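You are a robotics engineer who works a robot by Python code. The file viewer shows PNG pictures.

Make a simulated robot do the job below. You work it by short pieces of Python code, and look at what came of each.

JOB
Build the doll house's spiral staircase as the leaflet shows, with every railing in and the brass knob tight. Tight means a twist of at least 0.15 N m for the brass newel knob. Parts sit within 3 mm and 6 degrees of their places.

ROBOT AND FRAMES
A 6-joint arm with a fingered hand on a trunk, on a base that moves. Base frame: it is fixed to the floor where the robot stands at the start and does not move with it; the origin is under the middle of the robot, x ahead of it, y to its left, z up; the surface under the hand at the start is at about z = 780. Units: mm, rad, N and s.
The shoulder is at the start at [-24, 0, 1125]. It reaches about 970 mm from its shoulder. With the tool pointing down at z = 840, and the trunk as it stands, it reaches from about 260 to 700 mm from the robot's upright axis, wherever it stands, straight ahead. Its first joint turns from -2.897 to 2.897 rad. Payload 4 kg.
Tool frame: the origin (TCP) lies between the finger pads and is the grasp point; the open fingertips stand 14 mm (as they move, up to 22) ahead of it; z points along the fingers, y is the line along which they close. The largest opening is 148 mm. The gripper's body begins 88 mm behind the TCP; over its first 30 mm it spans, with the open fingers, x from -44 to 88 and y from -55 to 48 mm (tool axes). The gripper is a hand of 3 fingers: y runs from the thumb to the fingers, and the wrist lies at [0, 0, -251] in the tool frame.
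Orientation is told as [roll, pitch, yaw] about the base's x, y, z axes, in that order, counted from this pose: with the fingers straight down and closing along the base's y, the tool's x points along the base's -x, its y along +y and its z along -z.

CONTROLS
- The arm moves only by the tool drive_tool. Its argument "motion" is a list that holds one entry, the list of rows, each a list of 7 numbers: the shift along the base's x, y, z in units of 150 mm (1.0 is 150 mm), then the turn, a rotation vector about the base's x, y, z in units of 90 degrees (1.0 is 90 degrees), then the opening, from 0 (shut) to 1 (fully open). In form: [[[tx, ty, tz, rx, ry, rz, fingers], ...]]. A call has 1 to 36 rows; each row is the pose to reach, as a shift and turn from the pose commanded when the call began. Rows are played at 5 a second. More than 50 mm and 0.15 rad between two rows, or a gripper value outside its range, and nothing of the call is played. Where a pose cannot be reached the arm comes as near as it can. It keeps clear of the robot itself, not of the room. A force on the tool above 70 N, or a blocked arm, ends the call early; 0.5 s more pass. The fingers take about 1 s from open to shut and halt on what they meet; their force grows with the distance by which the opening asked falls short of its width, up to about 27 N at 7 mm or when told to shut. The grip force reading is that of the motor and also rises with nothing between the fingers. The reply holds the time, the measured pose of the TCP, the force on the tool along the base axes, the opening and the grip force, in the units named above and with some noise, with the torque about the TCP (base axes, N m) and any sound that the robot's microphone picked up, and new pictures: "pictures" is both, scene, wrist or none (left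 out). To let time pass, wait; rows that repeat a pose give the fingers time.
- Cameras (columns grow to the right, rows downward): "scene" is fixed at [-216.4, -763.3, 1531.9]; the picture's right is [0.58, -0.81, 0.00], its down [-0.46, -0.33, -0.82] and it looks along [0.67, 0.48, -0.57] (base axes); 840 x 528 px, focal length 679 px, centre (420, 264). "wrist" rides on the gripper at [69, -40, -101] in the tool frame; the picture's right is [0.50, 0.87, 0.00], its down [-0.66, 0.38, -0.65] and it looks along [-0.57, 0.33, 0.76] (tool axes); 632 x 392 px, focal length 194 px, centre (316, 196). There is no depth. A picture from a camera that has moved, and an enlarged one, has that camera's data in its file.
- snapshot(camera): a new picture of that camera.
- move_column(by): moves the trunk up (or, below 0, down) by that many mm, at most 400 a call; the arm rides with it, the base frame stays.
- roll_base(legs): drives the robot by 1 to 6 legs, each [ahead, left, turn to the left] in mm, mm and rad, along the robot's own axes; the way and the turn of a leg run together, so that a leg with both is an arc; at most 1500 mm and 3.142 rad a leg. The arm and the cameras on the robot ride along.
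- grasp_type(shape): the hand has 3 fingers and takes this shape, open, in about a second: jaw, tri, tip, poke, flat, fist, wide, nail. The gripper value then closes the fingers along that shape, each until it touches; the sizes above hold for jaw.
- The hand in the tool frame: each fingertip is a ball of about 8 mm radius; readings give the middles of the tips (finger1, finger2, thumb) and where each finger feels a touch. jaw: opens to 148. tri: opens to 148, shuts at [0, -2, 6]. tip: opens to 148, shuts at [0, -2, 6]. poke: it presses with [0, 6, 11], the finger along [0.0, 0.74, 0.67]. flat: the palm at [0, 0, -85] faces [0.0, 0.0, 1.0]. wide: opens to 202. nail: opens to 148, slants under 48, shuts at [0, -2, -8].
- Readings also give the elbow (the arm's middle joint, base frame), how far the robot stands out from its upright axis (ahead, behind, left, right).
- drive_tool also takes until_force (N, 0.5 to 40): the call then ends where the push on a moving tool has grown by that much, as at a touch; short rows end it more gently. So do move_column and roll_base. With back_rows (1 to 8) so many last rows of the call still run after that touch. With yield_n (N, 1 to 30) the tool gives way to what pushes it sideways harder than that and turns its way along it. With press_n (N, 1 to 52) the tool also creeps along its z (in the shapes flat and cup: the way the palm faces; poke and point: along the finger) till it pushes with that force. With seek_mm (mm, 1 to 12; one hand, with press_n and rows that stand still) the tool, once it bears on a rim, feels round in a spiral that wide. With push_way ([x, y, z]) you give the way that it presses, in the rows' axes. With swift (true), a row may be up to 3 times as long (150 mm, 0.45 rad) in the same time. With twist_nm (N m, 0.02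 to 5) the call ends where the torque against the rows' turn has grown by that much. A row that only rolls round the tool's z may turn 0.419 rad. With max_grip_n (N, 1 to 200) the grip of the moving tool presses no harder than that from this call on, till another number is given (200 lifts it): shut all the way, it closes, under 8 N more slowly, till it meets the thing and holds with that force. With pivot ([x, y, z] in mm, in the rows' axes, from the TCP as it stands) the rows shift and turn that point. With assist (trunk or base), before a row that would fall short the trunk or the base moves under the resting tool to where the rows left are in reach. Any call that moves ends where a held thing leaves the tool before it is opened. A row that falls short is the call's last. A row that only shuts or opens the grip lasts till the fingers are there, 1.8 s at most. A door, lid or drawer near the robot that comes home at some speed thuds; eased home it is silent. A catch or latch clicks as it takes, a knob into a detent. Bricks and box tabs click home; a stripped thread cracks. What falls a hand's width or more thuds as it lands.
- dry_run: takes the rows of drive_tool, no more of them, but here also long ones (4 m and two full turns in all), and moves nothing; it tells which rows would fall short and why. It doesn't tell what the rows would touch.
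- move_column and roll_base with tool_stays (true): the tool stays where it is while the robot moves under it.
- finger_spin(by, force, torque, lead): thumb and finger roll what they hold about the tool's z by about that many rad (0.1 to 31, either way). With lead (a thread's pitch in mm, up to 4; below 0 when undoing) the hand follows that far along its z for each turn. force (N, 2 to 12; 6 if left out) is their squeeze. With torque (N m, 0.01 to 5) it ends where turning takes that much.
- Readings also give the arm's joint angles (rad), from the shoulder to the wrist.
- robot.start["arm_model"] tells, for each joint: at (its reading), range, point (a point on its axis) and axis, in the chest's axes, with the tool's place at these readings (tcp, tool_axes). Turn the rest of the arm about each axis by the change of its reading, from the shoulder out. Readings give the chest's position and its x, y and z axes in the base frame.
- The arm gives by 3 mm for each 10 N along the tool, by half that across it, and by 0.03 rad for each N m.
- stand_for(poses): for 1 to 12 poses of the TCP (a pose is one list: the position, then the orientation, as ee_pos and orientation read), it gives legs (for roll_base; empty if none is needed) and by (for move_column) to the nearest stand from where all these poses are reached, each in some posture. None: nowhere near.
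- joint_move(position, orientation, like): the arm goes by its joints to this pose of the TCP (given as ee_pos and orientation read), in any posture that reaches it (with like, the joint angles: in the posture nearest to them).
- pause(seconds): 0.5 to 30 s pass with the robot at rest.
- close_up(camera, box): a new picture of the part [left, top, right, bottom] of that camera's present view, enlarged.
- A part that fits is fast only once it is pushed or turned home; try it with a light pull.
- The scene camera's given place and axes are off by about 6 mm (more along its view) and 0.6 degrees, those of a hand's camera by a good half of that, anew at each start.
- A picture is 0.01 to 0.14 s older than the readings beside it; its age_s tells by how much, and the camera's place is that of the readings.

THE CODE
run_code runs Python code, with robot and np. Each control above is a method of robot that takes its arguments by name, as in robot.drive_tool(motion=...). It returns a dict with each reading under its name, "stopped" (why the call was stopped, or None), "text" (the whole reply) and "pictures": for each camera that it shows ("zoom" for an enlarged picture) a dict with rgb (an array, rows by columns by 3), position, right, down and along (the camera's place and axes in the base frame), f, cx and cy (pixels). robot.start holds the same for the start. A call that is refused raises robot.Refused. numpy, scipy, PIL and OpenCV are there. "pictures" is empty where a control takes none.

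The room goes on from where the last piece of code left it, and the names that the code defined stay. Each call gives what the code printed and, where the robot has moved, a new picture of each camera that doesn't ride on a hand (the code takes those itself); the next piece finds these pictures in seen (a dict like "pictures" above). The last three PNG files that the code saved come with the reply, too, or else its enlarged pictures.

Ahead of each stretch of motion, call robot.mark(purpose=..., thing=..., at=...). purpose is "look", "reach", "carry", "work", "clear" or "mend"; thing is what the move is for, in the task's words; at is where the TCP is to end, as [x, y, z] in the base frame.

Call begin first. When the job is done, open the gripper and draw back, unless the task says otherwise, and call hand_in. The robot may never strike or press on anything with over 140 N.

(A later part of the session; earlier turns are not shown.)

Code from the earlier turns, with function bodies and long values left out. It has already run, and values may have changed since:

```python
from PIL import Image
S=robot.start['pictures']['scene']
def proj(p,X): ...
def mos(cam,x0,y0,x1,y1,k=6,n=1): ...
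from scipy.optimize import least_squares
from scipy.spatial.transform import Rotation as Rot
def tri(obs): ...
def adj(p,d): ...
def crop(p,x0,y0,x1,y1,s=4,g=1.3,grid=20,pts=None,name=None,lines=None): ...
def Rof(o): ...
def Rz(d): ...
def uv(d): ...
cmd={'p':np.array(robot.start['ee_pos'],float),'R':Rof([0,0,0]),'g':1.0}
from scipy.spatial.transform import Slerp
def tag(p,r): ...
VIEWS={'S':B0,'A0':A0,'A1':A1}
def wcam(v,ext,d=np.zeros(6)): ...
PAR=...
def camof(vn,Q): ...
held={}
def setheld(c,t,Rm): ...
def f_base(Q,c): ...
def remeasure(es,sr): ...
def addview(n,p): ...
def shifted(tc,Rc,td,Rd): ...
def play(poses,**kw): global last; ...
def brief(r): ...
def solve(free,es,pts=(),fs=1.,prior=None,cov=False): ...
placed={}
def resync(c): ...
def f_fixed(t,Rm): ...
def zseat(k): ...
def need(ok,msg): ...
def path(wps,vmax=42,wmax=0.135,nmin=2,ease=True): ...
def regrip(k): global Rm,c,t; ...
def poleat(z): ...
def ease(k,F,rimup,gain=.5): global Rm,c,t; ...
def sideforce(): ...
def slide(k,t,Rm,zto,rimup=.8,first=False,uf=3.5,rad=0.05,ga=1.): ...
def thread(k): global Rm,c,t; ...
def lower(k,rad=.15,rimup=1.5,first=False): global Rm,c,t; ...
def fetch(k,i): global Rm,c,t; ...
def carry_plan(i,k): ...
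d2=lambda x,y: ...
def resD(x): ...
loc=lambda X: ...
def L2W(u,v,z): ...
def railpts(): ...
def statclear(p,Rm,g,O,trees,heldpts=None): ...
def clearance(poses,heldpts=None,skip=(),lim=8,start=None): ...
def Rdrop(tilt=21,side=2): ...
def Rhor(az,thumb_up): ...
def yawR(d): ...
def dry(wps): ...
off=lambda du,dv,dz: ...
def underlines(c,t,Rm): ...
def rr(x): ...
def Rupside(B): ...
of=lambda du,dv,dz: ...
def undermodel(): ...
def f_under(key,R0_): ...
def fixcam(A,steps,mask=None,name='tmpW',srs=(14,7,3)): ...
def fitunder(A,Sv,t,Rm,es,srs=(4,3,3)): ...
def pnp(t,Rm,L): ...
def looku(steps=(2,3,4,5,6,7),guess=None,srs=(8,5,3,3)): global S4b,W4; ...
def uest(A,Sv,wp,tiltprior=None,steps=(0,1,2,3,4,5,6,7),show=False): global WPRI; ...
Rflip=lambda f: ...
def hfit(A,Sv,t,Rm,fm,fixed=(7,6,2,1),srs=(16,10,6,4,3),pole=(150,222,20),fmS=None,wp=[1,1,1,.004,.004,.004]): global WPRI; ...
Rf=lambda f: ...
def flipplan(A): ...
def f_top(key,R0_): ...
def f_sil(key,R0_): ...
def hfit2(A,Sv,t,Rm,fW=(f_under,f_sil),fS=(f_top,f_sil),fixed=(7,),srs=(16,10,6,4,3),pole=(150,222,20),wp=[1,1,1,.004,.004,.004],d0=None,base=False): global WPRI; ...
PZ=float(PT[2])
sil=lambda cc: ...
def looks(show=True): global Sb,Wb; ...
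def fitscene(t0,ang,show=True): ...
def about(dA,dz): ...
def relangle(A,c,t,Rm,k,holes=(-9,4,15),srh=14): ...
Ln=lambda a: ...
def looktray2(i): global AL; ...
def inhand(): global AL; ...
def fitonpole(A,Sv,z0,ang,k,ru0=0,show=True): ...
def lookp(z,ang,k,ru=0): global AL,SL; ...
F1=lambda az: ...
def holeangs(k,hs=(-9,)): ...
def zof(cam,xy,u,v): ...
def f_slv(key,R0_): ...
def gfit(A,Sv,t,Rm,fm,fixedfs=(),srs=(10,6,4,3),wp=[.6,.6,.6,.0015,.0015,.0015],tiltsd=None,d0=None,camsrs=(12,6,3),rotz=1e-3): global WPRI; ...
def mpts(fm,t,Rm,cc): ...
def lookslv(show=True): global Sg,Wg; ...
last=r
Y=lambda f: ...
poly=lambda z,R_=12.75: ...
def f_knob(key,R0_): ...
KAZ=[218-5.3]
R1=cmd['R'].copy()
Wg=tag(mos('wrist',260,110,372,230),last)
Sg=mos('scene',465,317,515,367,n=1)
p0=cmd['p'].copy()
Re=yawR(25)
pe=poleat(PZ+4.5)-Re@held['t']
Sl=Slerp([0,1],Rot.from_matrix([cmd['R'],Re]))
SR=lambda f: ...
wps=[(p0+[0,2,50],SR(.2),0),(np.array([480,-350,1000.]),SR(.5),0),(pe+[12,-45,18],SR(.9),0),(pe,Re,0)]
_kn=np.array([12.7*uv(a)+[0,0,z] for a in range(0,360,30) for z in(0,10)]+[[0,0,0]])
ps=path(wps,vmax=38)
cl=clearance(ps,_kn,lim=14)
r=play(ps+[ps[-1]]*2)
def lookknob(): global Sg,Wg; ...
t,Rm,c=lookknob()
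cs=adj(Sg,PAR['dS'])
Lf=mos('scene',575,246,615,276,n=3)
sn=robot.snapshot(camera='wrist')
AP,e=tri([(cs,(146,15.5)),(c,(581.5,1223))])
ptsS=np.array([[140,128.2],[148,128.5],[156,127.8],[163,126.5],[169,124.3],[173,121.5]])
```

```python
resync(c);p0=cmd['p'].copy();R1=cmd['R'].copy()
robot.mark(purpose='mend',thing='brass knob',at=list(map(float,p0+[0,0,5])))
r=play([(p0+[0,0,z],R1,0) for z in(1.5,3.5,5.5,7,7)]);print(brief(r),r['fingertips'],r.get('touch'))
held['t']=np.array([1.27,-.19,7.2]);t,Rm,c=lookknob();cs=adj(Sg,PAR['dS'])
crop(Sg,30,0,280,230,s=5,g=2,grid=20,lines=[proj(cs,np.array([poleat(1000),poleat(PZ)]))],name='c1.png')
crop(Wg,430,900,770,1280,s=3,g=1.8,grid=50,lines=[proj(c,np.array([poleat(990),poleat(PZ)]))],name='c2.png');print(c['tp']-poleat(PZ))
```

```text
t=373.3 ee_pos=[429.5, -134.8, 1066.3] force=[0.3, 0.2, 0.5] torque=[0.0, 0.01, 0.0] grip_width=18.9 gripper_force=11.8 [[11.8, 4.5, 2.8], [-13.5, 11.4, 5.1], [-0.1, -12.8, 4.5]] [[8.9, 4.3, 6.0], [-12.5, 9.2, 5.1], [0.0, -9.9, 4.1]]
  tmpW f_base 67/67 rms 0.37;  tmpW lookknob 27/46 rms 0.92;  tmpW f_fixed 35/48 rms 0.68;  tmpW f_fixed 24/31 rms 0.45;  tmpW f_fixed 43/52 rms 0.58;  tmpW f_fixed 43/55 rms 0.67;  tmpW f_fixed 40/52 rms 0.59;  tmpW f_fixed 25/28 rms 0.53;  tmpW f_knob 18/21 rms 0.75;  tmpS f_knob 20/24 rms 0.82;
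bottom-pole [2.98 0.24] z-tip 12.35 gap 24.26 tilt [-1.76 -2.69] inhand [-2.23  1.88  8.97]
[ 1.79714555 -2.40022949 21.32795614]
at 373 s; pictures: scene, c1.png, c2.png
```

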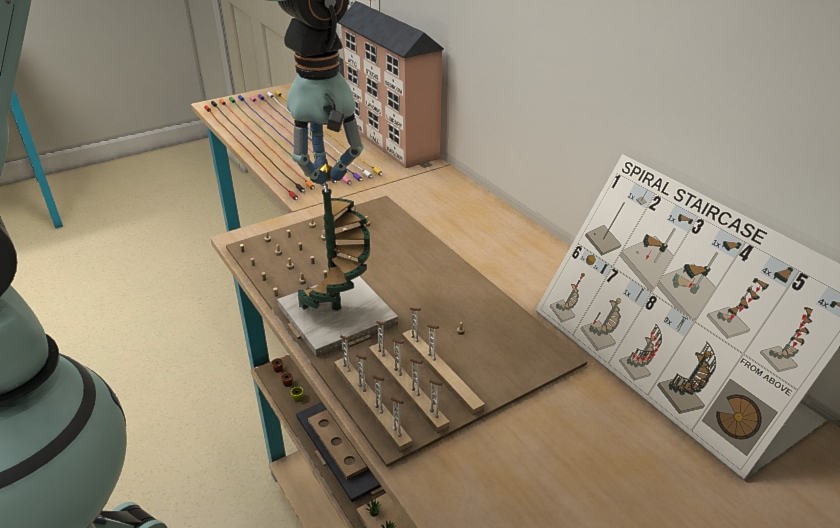

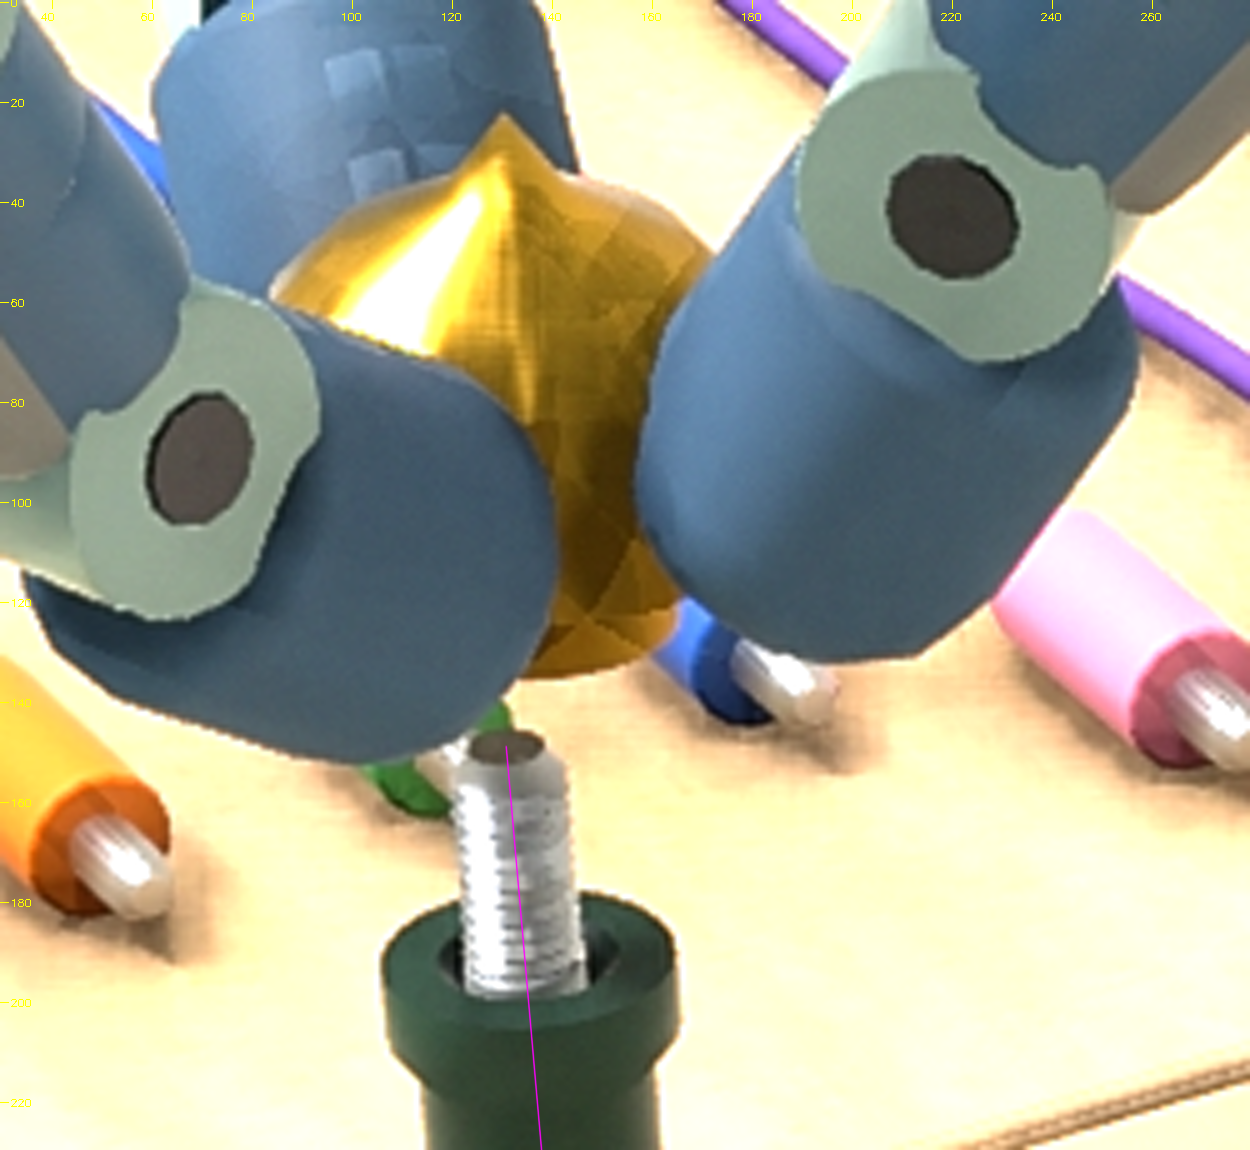

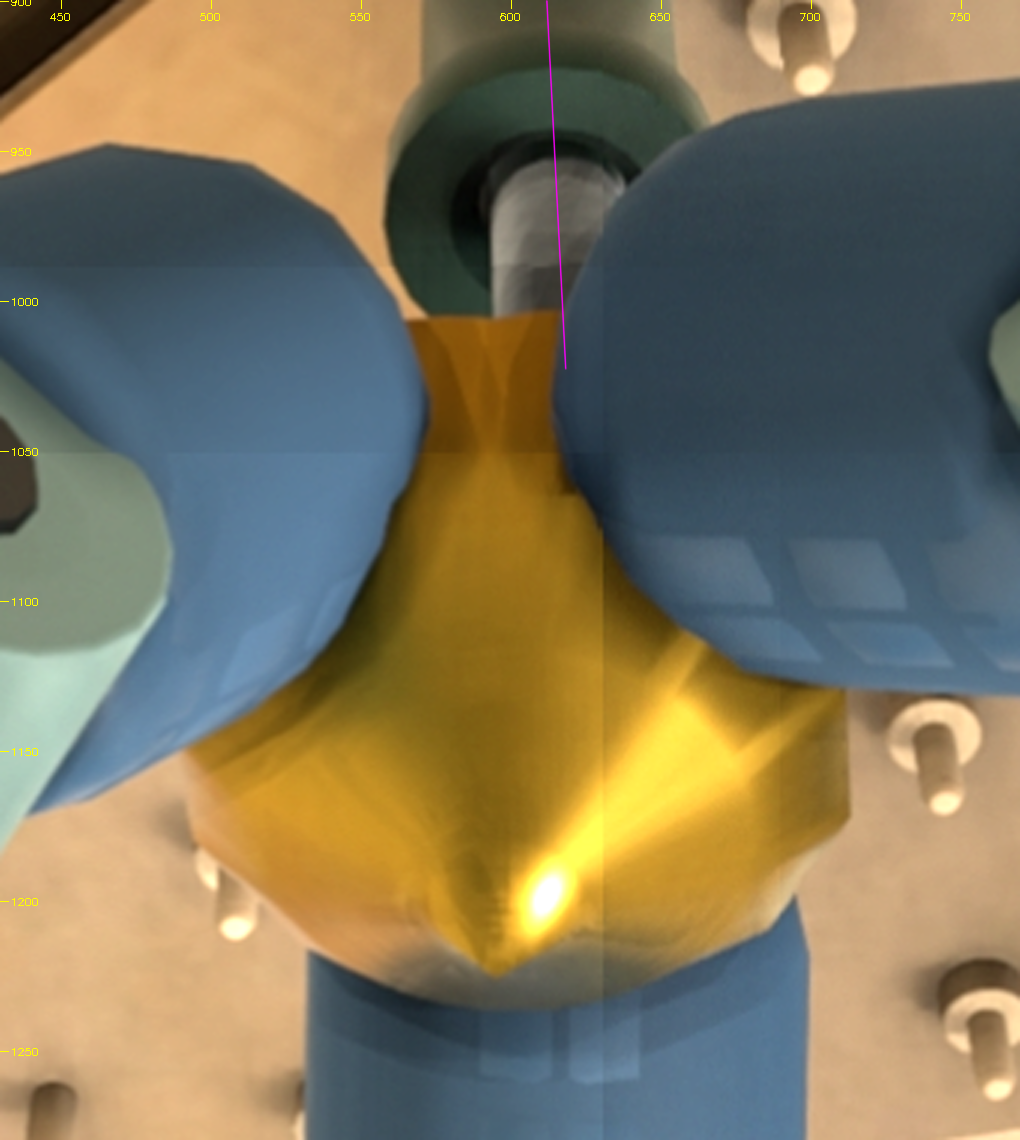

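```python
AP,e=tri([(cs,(130,22.3)),(c,(595.5,1224.5))]);print('apex',(AP-poleat(PZ)).round(2),e,'in tool',(c['tR'].T@(AP-c['tp'])).round(2))
def curve_d(C_,p):
    a=C_[:-1];b=C_[1:];d=b-a;s=np.clip(((p-a)*d).sum(1)/(d*d).sum(1),0,1);return np.linalg.norm(a+s[:,None]*d-p,axis=1).min()
colS=np.array([[135,135],[142,135],[150,134],[158,131.3],[162,128.3],[165,122]])
edgeW=np.array([[568,1006.5],[592,1006],[615,1003]])
def knobfit(x0,obs,show=False):
    def geo(x):
        Rm=Rot.from_rotvec([x[3],x[4],0]).as_matrix()@Rz(x[5]);return x[:3],Rm
    def rs(x):
        t,Rm=geo(x);W=lambda P:np.array(P)@Rm.T+t;r=[]
        r+=list(proj(cs,W([0,0,x[7]]))-obs['apS']);r+=list((proj(c,W([0,0,x[7]]))-obs['apW'])/1.5)
        C_=proj(cs,W([x[6]*uv(a)+[0,0,-x[8]] for a in range(0,361,4)]));r+=[curve_d(C_,p) for p in obs['col']]
        C_=proj(c,W([12.7*uv(a) for a in range(0,361,30)]));r+=[curve_d(C_,p)/1.5 for p in obs['edge']]
        for p,z in obs['vW']:
            C_=proj(c,W([12.7*uv(a)+[0,0,z] for a in range(0,360,30)]));j=np.linalg.norm(C_-p,axis=1).argmin();r+=list((C_[j]-p)/2)
        r+=[(x[6]-8.7)/.7,(x[7]-21.1)/.3,(x[8]-7.1)/.4]
        return np.array(r)
    f=least_squares(rs,x0,loss='soft_l1',x_scale=[1,1,1,.02,.02,2,1,1,1],diff_step=1e-6);t,Rm=geo(f.x);b=t-f.x[8]*Rm[:,2]
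    print('collar bottom-tip',(b-poleat(PZ)).round(2),'tilt',np.degrees(Rm[:2,2]).round(1),f.x[5:].round(2),'cost',round(f.cost,1),f.fun.round(1));return t,Rm,b,f
obs=dict(apS=(130,22.3),apW=(595.5,1224.5),col=colS,edge=edgeW,vW=[((712,1130),0),((712.5,1171),10.6),((495,1178),10.6),((533,1216),10.6)])
best=None
for yaw in(0,10,20):
    o=knobfit(np.r_[AP-[0,0,21],1e-3,1e-3,yaw+1e-3,8.7,21.1,7.1],obs)
    if best is None or o[3].cost<best[3].cost: best=o
t,Rm,b,f=best;W=lambda P:np.array(P)@Rm.T+t
Ls=[W([12.7*uv(a)+[0,0,z] for a in range(0,361,30)]) for z in(0,10.6)]+[W([f.x[6]*uv(a)+[0,0,-f.x[8]] for a in range(0,361,10)]),W([[0,0,-7],[0,0,21.1]])]
crop(Sg,30,0,280,230,s=4,g=2,grid=20,lines=[proj(cs,l) for l in Ls],name='c1.png');crop(Wg,430,900,770,1280,s=3,g=1.8,grid=50,lines=[proj(c,l) for l in Ls],name='c2.png');
```

```text
apex [ 4.62  1.08 32.72] [array([-0.1, -0.1]), array([-0.2, -0.1])] in tool [ -3.99   1.96 -11.4 ]
collar bottom-tip [ 0.39 -1.79  6.85] tilt [9.1 6. ] [-11.41   7.74  20.01   6.5 ] cost 20.4 [  0.1  -0.6  -0.4   0.2   0.1   0.3   0.4   0.3   1.4   0.1   0.1   0.7   0.3 -10.8   1.7   1.6  -0.5   0.6   0.9   0.5  -3.2  -1.4  -3.6  -1.5]
collar bottom-tip [2.04 0.48 6.31] tilt [4.6 0.1] [16.07  7.95 21.17  5.86] cost 15.0 [ 0.3 -0.9  0.1 -1.   1.   0.4  0.1  0.3  0.   0.1  0.3  0.2  1.1  0.2 -9.6  0.9  0.8 -0.   0.9 -1.3 -0.6 -1.1  0.2 -3.1]
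collar bottom-tip [2.04 0.48 6.31] tilt [4.6 0.1] [16.07  7.95 21.17  5.86] cost 15.0 [ 0.3 -0.9  0.1 -1.   1.   0.4  0.1  0.3  0.   0.1  0.3  0.2  1.1  0.2 -9.6  0.9  0.8 -0.   0.9 -1.3 -0.6 -1.1  0.2 -3.1]
at 373 s; pictures: c1.png, c2.png
```

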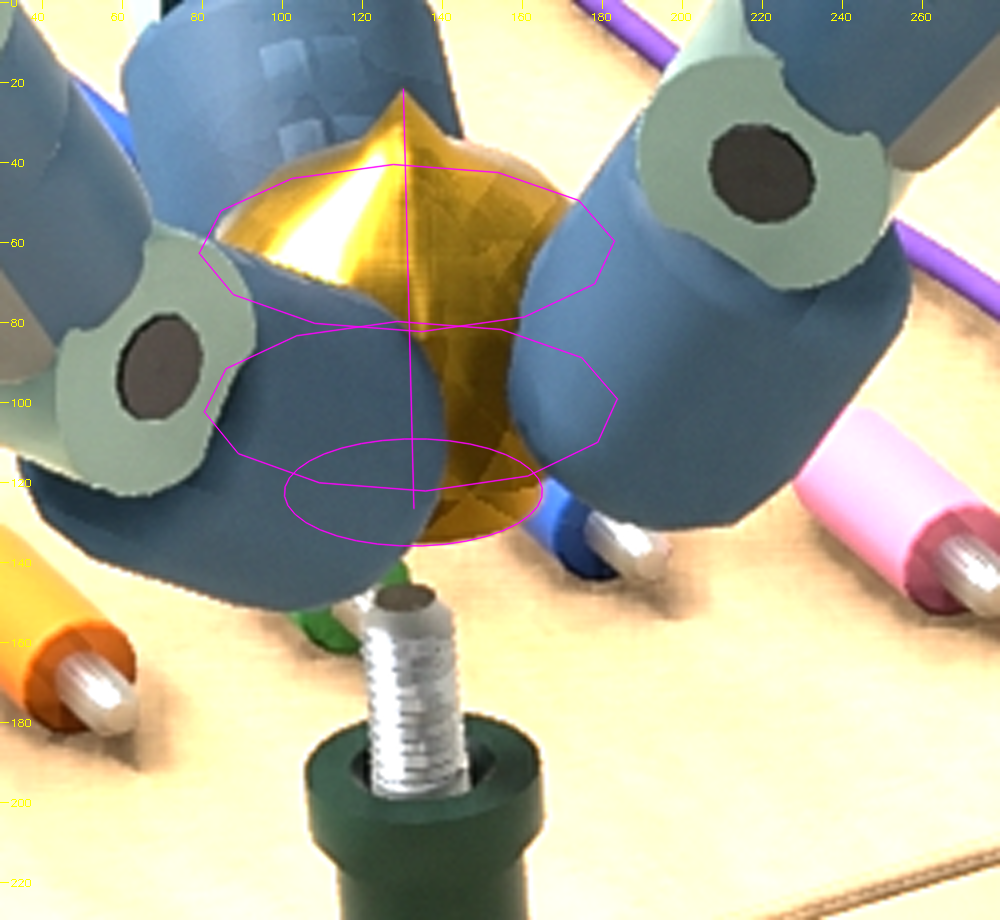

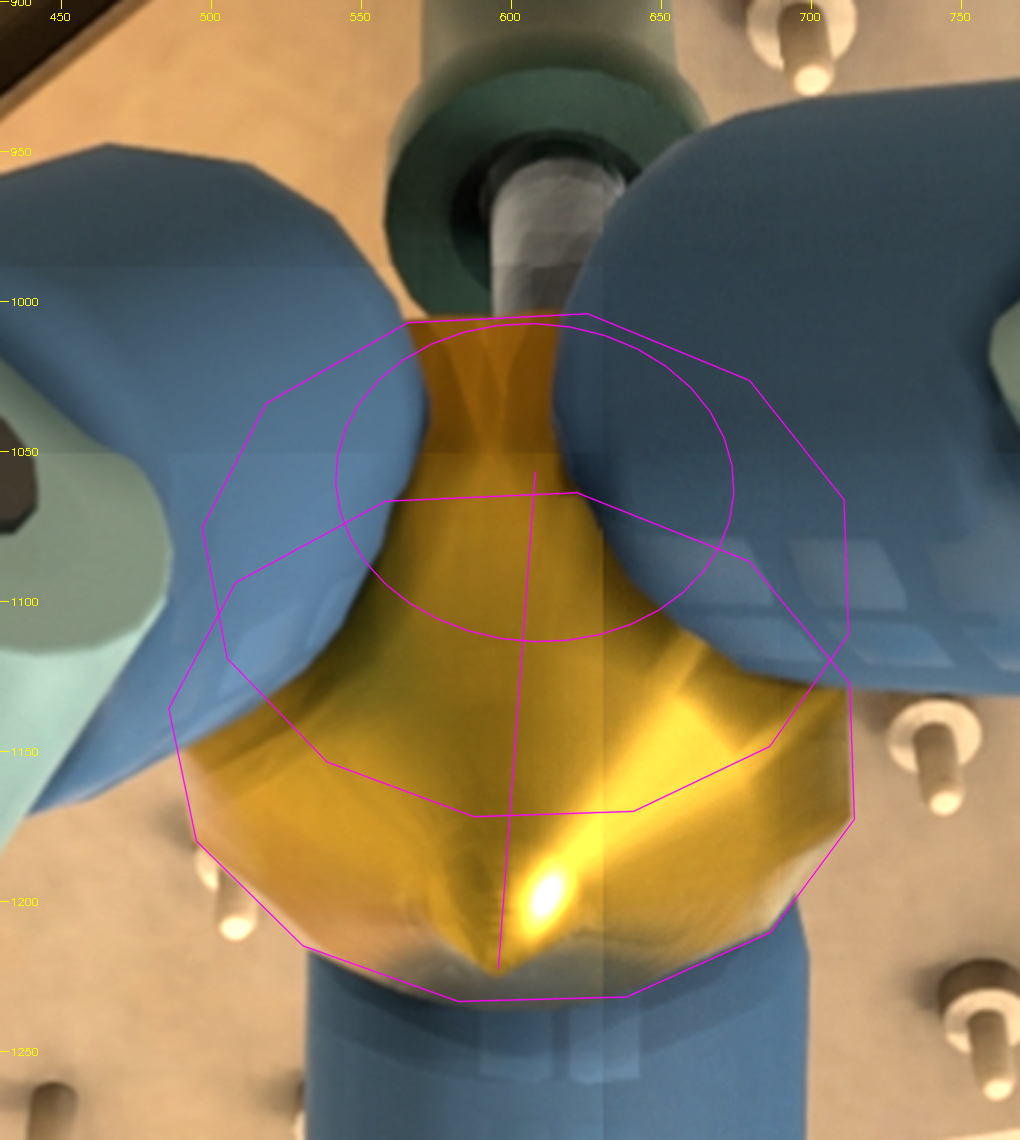

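```python
obs['vW']=[((712,1130),10.6),((712.5,1171),10.6),((495,1178),10.6),((533,1216),10.6)]
t,Rm,b,f=knobfit(f.x,obs);KP=f.x[6:].copy()
resync(c);setheld(c,t,Rm)
Rlv=Rot.from_rotvec(np.cross(Rm[:,2],[0,0,1])).as_matrix()@Rm
p2,R2=shifted(b+[.3,-.1,0],Rm,poleat(PZ+1.7),Rlv);p0=cmd['p'].copy();R1=cmd['R'].copy();Sl=Slerp([0,1],Rot.from_matrix([R1,R2]));print(p2-p0)
robot.mark(purpose='carry',thing='brass knob',at=list(map(float,p2)))
r=play([(p0+(p2-p0)*np.array([fx,fx,fz]),Sl(fx).as_matrix(),0) for fx,fz in((.4,.1),(.85,.45),(1,.85),(1,1),(1,1))]);print(brief(r),r['fingertips'],r.get('touch'))
def kpics():
    global Wg,Sg,c,cs
    Wg=tag(mos('wrist',220,0,440,230),last);Sg=mos('scene',303,152,353,202,n=2);cs=adj(Sg,PAR['dS'])
    ts=poleat(zseat(9)+46);fs=lambda Q,c_:f_slv('x',np.eye(3))({'x':np.r_[ts,0,0,0]},c_)
    addview('tmpW',Wg);es=[dict(v='tmpW',f=f_,mask=None,sig=1.) for f_ in[f_base,fs]+[f_fixed(*placed[j]) for j in range(10)]]
    for sr in(14,7,4,3): remeasure(es,sr);solve(['dtmpW'],es,fs=max(1,sr/4))
    c=camof('tmpW',PAR);del VIEWS['tmpW'],PAR['dtmpW'];t,Rm=c['tp']+c['tR']@held['t'],c['tR']@held['R'];kdraw(t,Rm);return t,Rm
def kdraw(t,Rm):
    W=lambda P:np.array(P)@Rm.T+t
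    Ls=[W([12.7*uv(a)+[0,0,z] for a in range(0,361,30)]) for z in(0,10.6)]+[W([KP[0]*uv(a)+[0,0,-KP[2]] for a in range(0,361,10)]),W([[0,0,-KP[2]],[0,0,KP[1]]])]
    crop(Sg,30,0,280,230,s=4,g=2,grid=20,lines=[proj(cs,l) for l in Ls],name='c1.png');crop(Wg,430,900,770,1280,s=3,g=1.8,grid=50,lines=[proj(c,l) for l in Ls],name='c2.png')
    print('model: collar bottom-tip',(t-KP[2]*Rm[:,2]-poleat(PZ)).round(2),'tilt',np.degrees(Rm[:2,2]).round(1))
t,Rm=kpics()
```

```text
collar bottom-tip [ 1.68 -0.07  6.33] tilt [6.  1.9] [16.75  7.8  20.91  5.93] cost 6.0 [ 0.1 -0.7 -0.1 -0.1  0.7  0.2  0.2  0.2  0.3  0.   0.2  0.3  0.8  0.1 -1.   0.9  0.4  0.2  0.9 -0.8 -1.4 -1.3 -0.6 -2.9]
[-3.5311093  -0.33718881 -4.81217876]
t=374.5 ee_pos=[425.2, -136.1, 1062.0] force=[-0.3, -0.5, -1.4] torque=[0.01, -0.01, -0.01] grip_width=18.9 gripper_force=11.4 [[11.8, 4.5, 2.8], [-13.5, 11.4, 5.1], [-0.1, -12.8, 4.5]] [[8.9, 3.5, 5.9], [-13.5, 8.6, 5.1], [-0.2, -10.4, 3.8]]
model: collar bottom-tip [-0.13  0.14  1.67] tilt [-0.1  0.3]
at 375 s; pictures: scene, c1.png, c2.png
```

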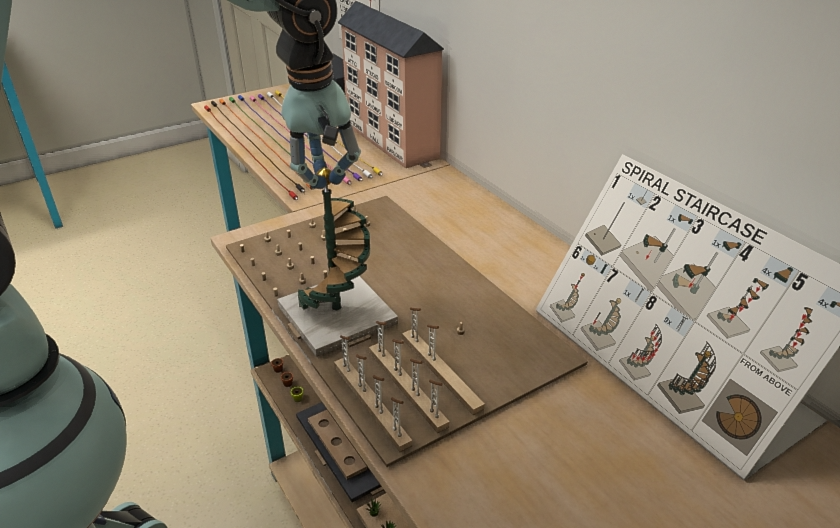

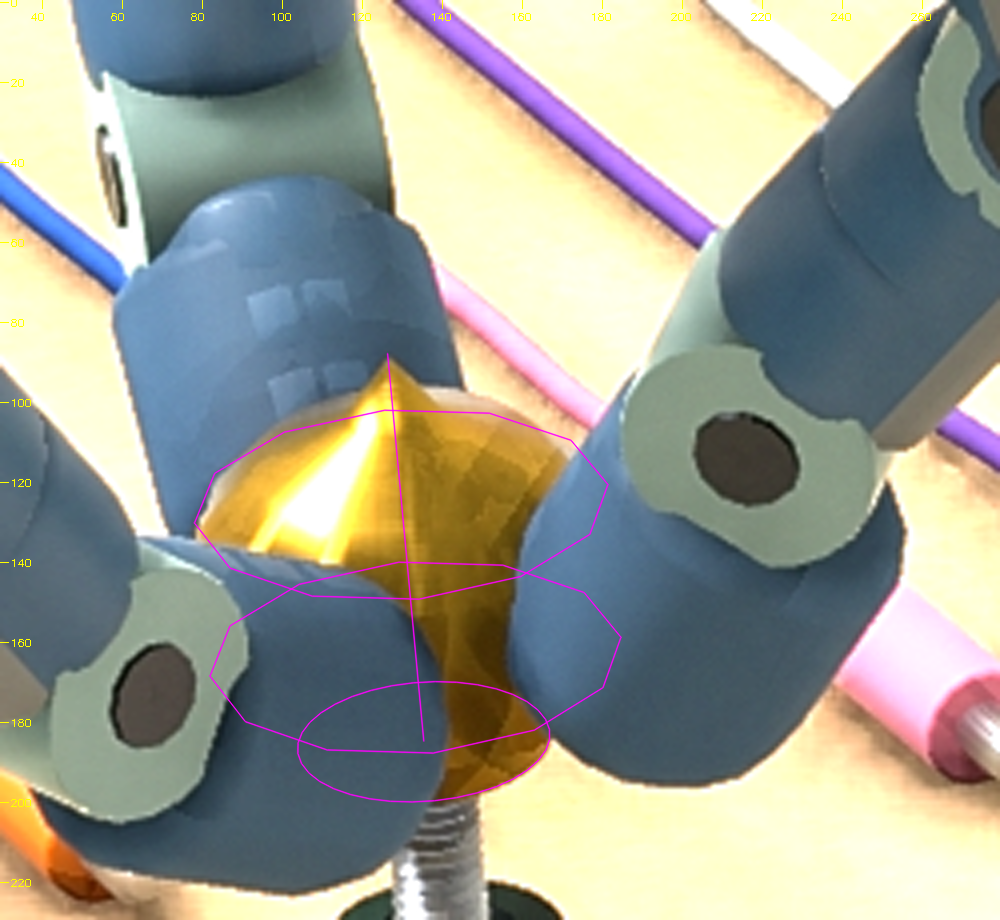

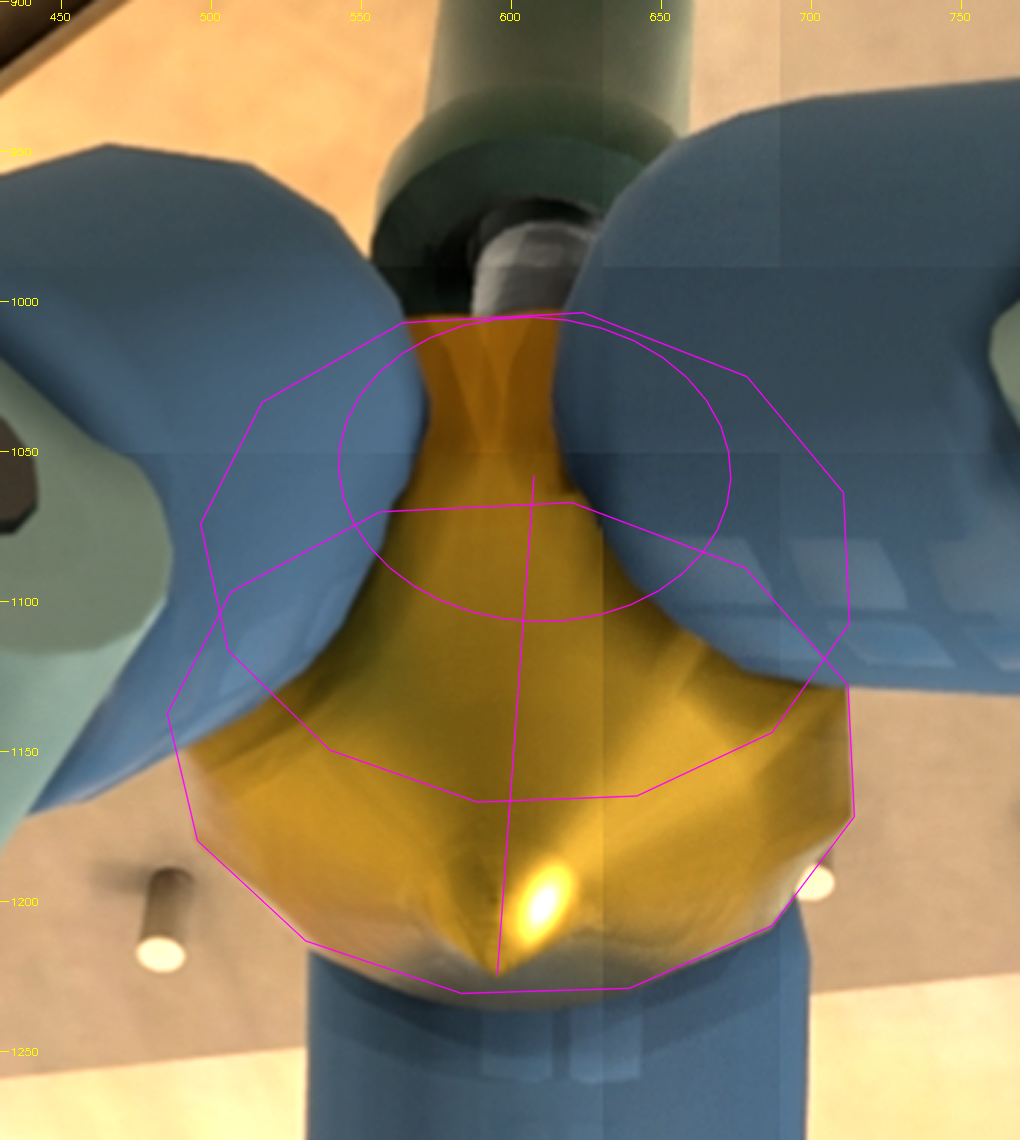

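```python
resync(c);p0=cmd['p'].copy();R1=cmd['R'].copy()
r=play([(p0+[.15,-.2,-z],R1,0) for z in np.arange(.8,9,.8)],until_force=2.5);print(brief(r),r['fingertips'],r.get('touch'))
t,Rm=kpics();print(cmd['p']-p0)
```

```text
STOP stopped in row 11: the force on the tool changed by as much as was ask t=377.6 ee_pos=[426.6, -137.3, 1053.5] force=[-1.3, -2.0, -0.9] torque=[-0.02, 0.04, -0.03] grip_width=16.8 gripper_force=11.7 [[13.3, 1.7, 4.3], [-13.5, 11.4, 5.1], [-0.7, -11.8, 3.6]] [[10.3, 3.0, 6.8], [-12.0, 8.8, 5.6], [0.0, -10.4, 3.5]]
model: collar bottom-tip [ 0.51 -0.58 -7.91] tilt [-0.   0.3]
[ 0.15 -0.2  -8.5 ]
at 378 s; pictures: scene, c1.png, c2.png
```

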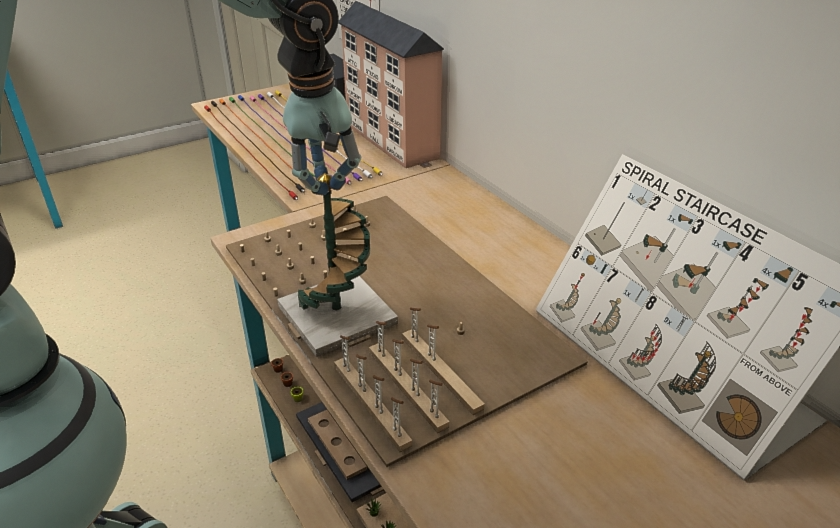

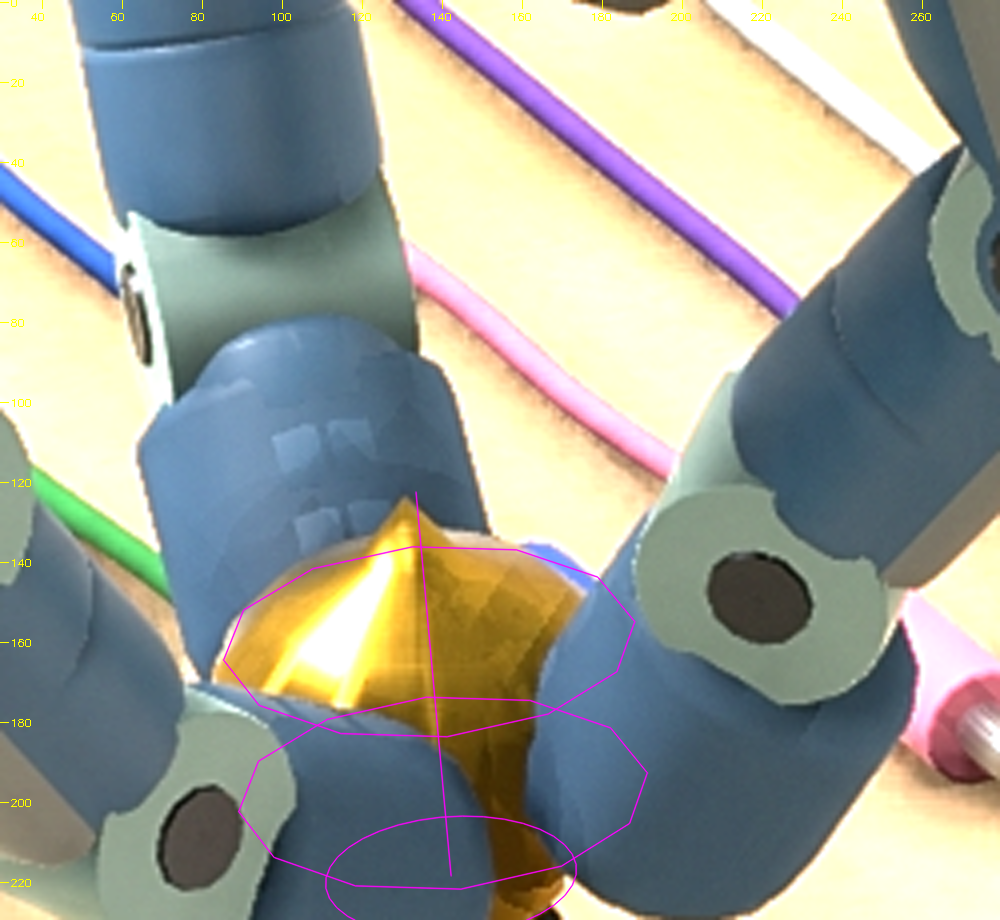

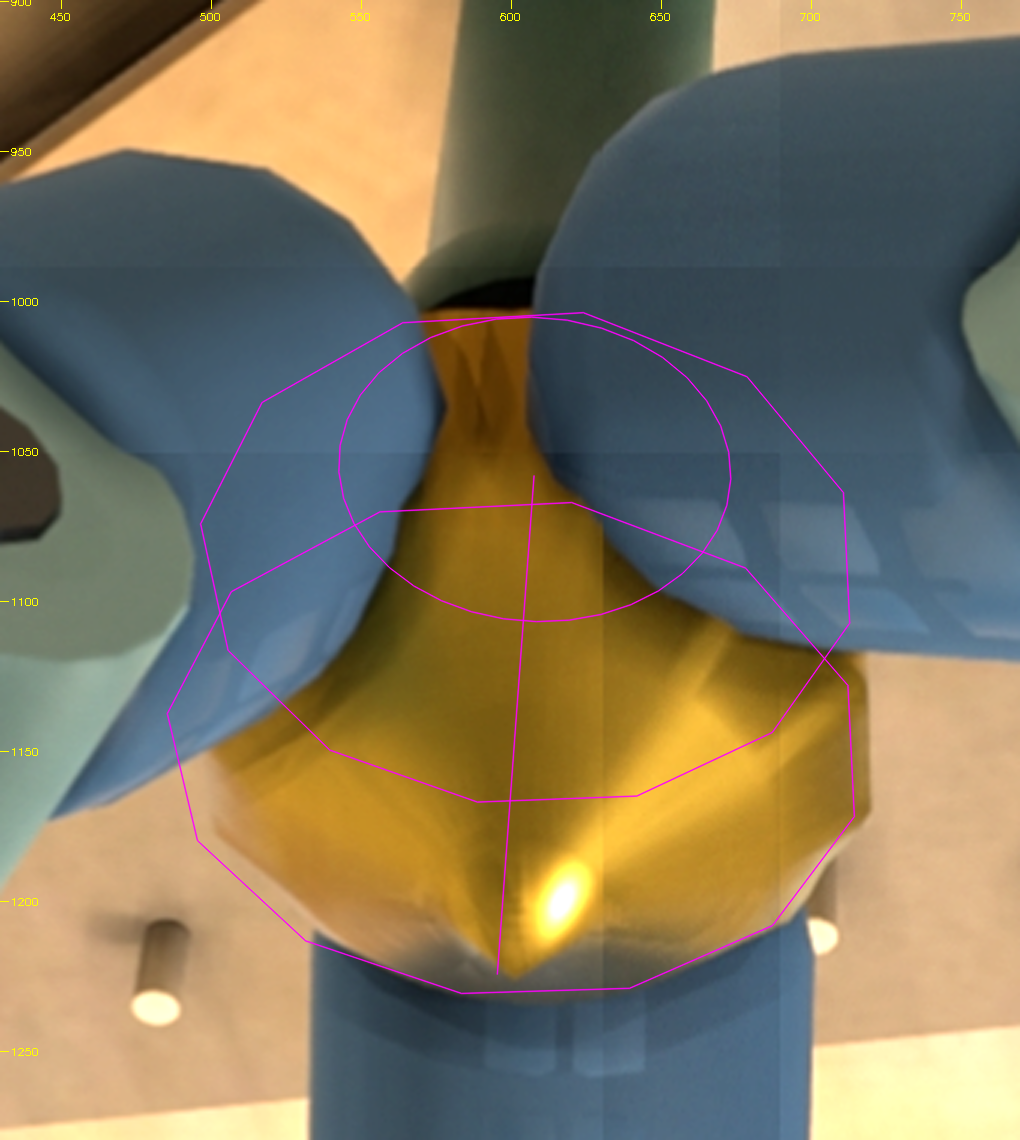

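```python
resync(c);p0=cmd['p'].copy();R1=cmd['R'].copy();Rt=yawR(40);pg=poleat(1054.2);Sl=Slerp([0,1],Rot.from_matrix([R1,Rt]))
robot.mark(purpose='work',thing='brass knob',at=list(map(float,pg)))
ps=[(p0,R1,36/148)]+[(p0+(pg-p0)*f_,Sl(f_).as_matrix(),36/148) for f_ in(.15,.5,.85,1,1)]
r=play(ps);print(brief(r),r['fingertips'],r.get('touch'),r['joints allow a turn about the tool\'s z of'])
def kstate(z0,yaw,show=True):
    """knob on the pole: height and facet angle"""
    global Wg,Sg,c,cs
    Wg=tag(mos('wrist',220,0,440,230),last);Sg=mos('scene',303,160,353,210,n=2);cs=adj(Sg,PAR['dS'])
    addview('tmpW',Wg);es=[dict(v='tmpW',f=f_,mask=None,sig=1.) for f_ in[f_base]+[f_fixed(*placed[j]) for j in range(10)]]
    for sr in(14,7,4,3): remeasure(es,sr);solve(['dtmpW'],es,fs=max(1,sr/4))
    c=camof('tmpW',PAR);del VIEWS['tmpW'],PAR['dtmpW'];print('tcp-pole',(c['tp']-poleat(c['tp'][2]))[:2].round(2),c['tp'][2].round(2))
    kdraw(poleat(z0+KP[2]),Rz(yaw));crop(Sg,30,20,280,260,s=4,g=2,grid=20,lines=[proj(cs,np.array([poleat(z0)+KP[0]*uv(a) for a in range(0,361,10)])),proj(cs,np.array([poleat(z0),poleat(z0+KP[1]+KP[2])]))],name='c1.png')
kstate(1037.2,16.7)
```

```text
t=379.8 ee_pos=[427.5, -132.9, 1055.6] force=[0.3, -0.4, -0.1] torque=[0.04, 0.02, -0.01] grip_width=36.8 gripper_force=0.0 [[22.0, 13.0, 6.1], [-21.6, 13.0, 5.5], [0.1, -25.9, 5.9]] None [5.585, -0.349]
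tcp-pole [-0.65 -0.42] 1055.51
model: collar bottom-tip [ 0.   -0.   -8.18] tilt [0. 0.]
at 380 s; pictures: scene, c2.png, c1.png
```

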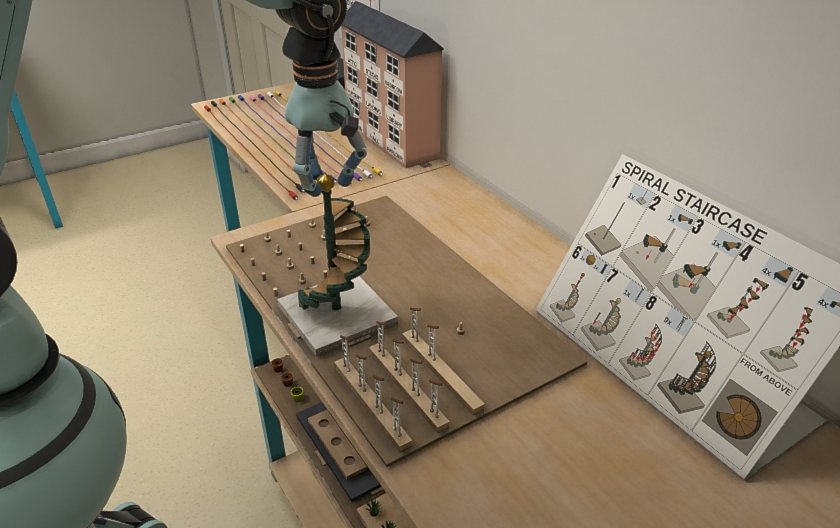

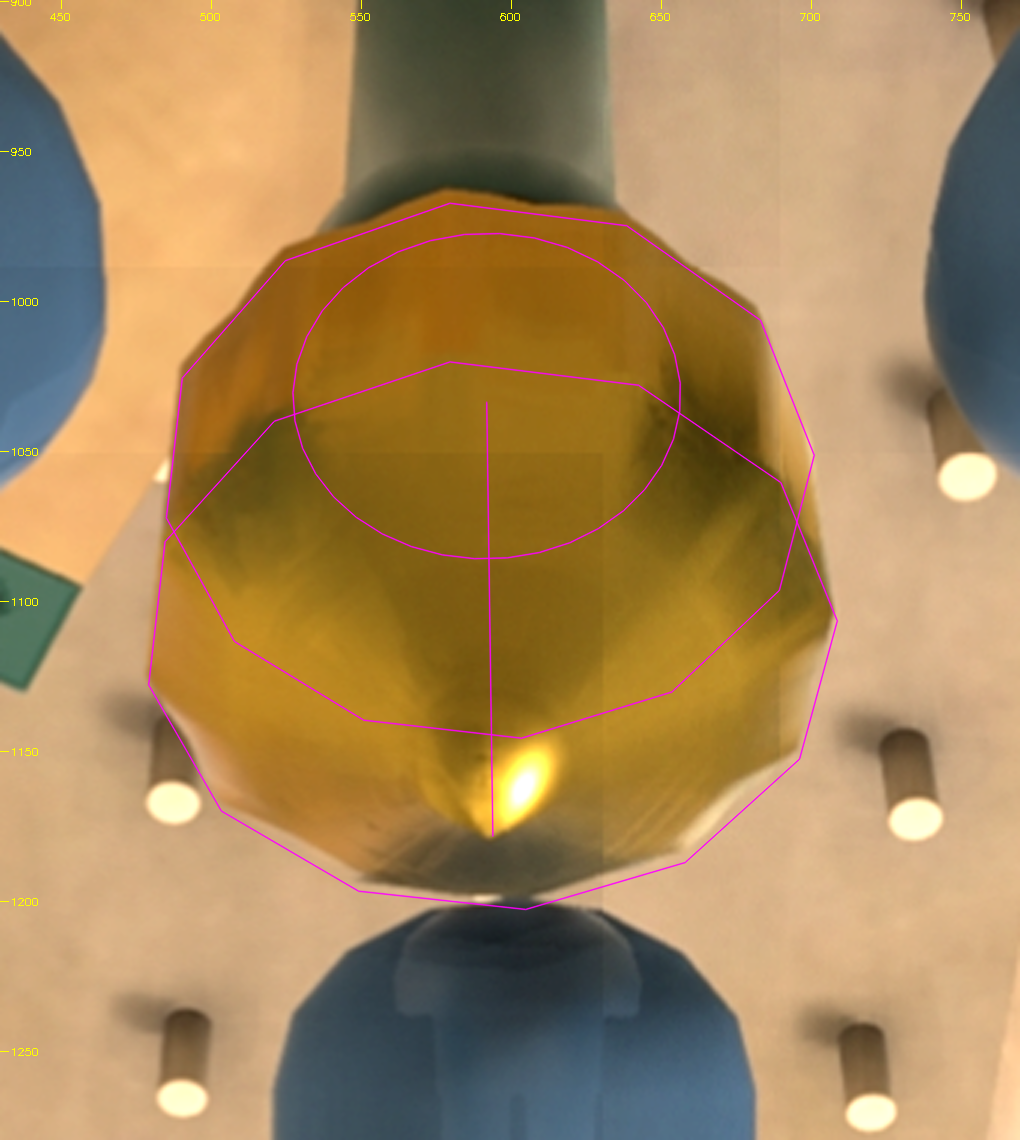

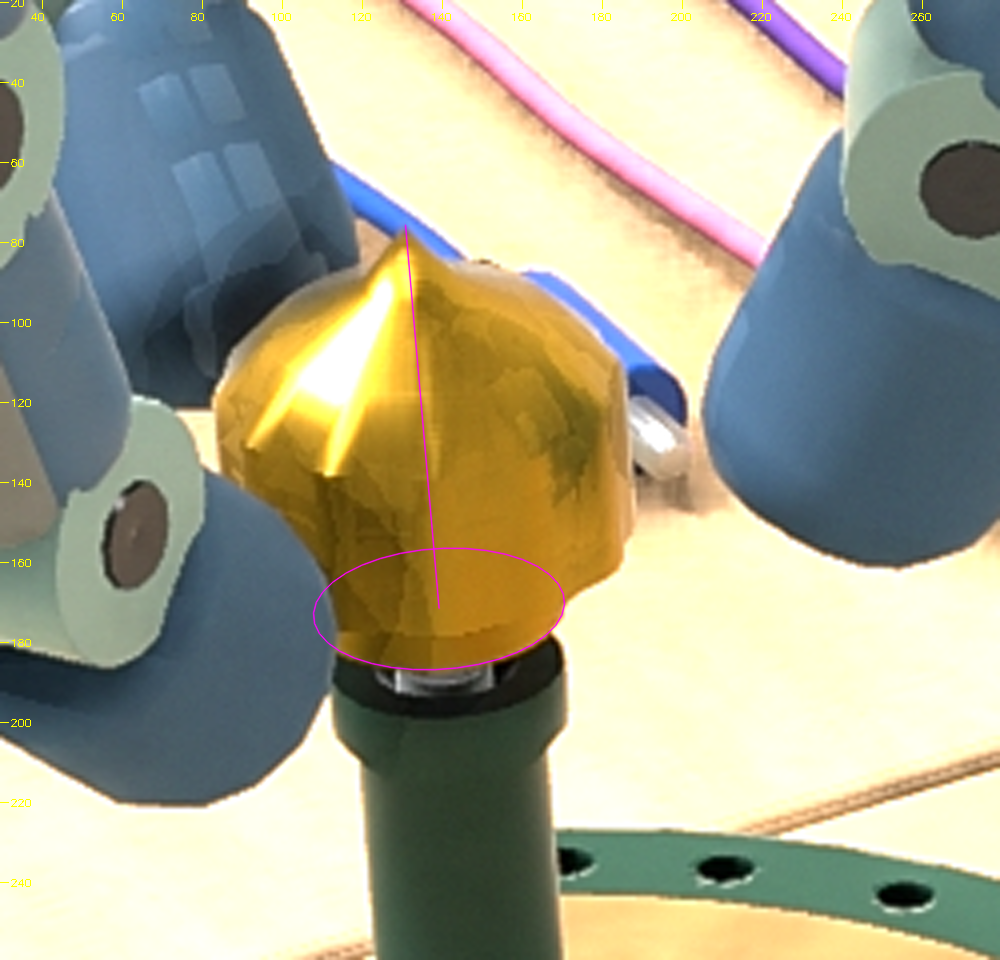

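```python
resync(c);pg=poleat(1054.4)
r=play([(pg,cmd['R'],30/148)]*2)
r=robot.finger_spin(by=6.0,force=6,torque=0.2,lead=1.0);last=r;print(r['text'])
cmd.update(p=np.array(r['ee_pos'],float),R=Rof(r['orientation']),g=r['grip_width']/148)
kstate(1036.2,16.7)
```

```text
t: 400.0
ee_pos: [428.2, -133.7, 1054.6]
orientation: [-0.006, 0.009, -2.167]
force: [0.5, -0.6, 0.0]
mean force: [0.11, -0.38, 0.0]
torque: [0.0, 0.04, 0.02]
grip_width: 34.4
gripper_force: 0.1
shape: tip
fingertips: [[21.4, 11.3, 6.2], [-21.6, 11.3, 5.6], [0.1, -23.3, 6.7]]
joint angles: [0.311, 0.22, 0.0, 1.81, 0.061, 0.988, 0.255]
elbow: [135.1, -35.5, 1461.6]
trunk travel left (down, up): [-275.0, 42.0]
robot x, y, heading: [-1.5, 1.8, -0.0]
stands out: [490.0, 278.0, 355.0, 260.0]
chest position: [-53.6, -0.7, 1129.4]
chest axes: [[0.9912, 0.0, -0.1322], [0.0, 1.0, 0.0], [0.1322, 0.0, 0.9912]]
fingers rolled: 6.004
strokes: 3
tcp-pole [-0.41 -0.58] 1053.95
model: collar bottom-tip [ 0.   -0.   -9.18] tilt [0. 0.]
at 400 s; pictures: scene, c2.png, c1.png
```

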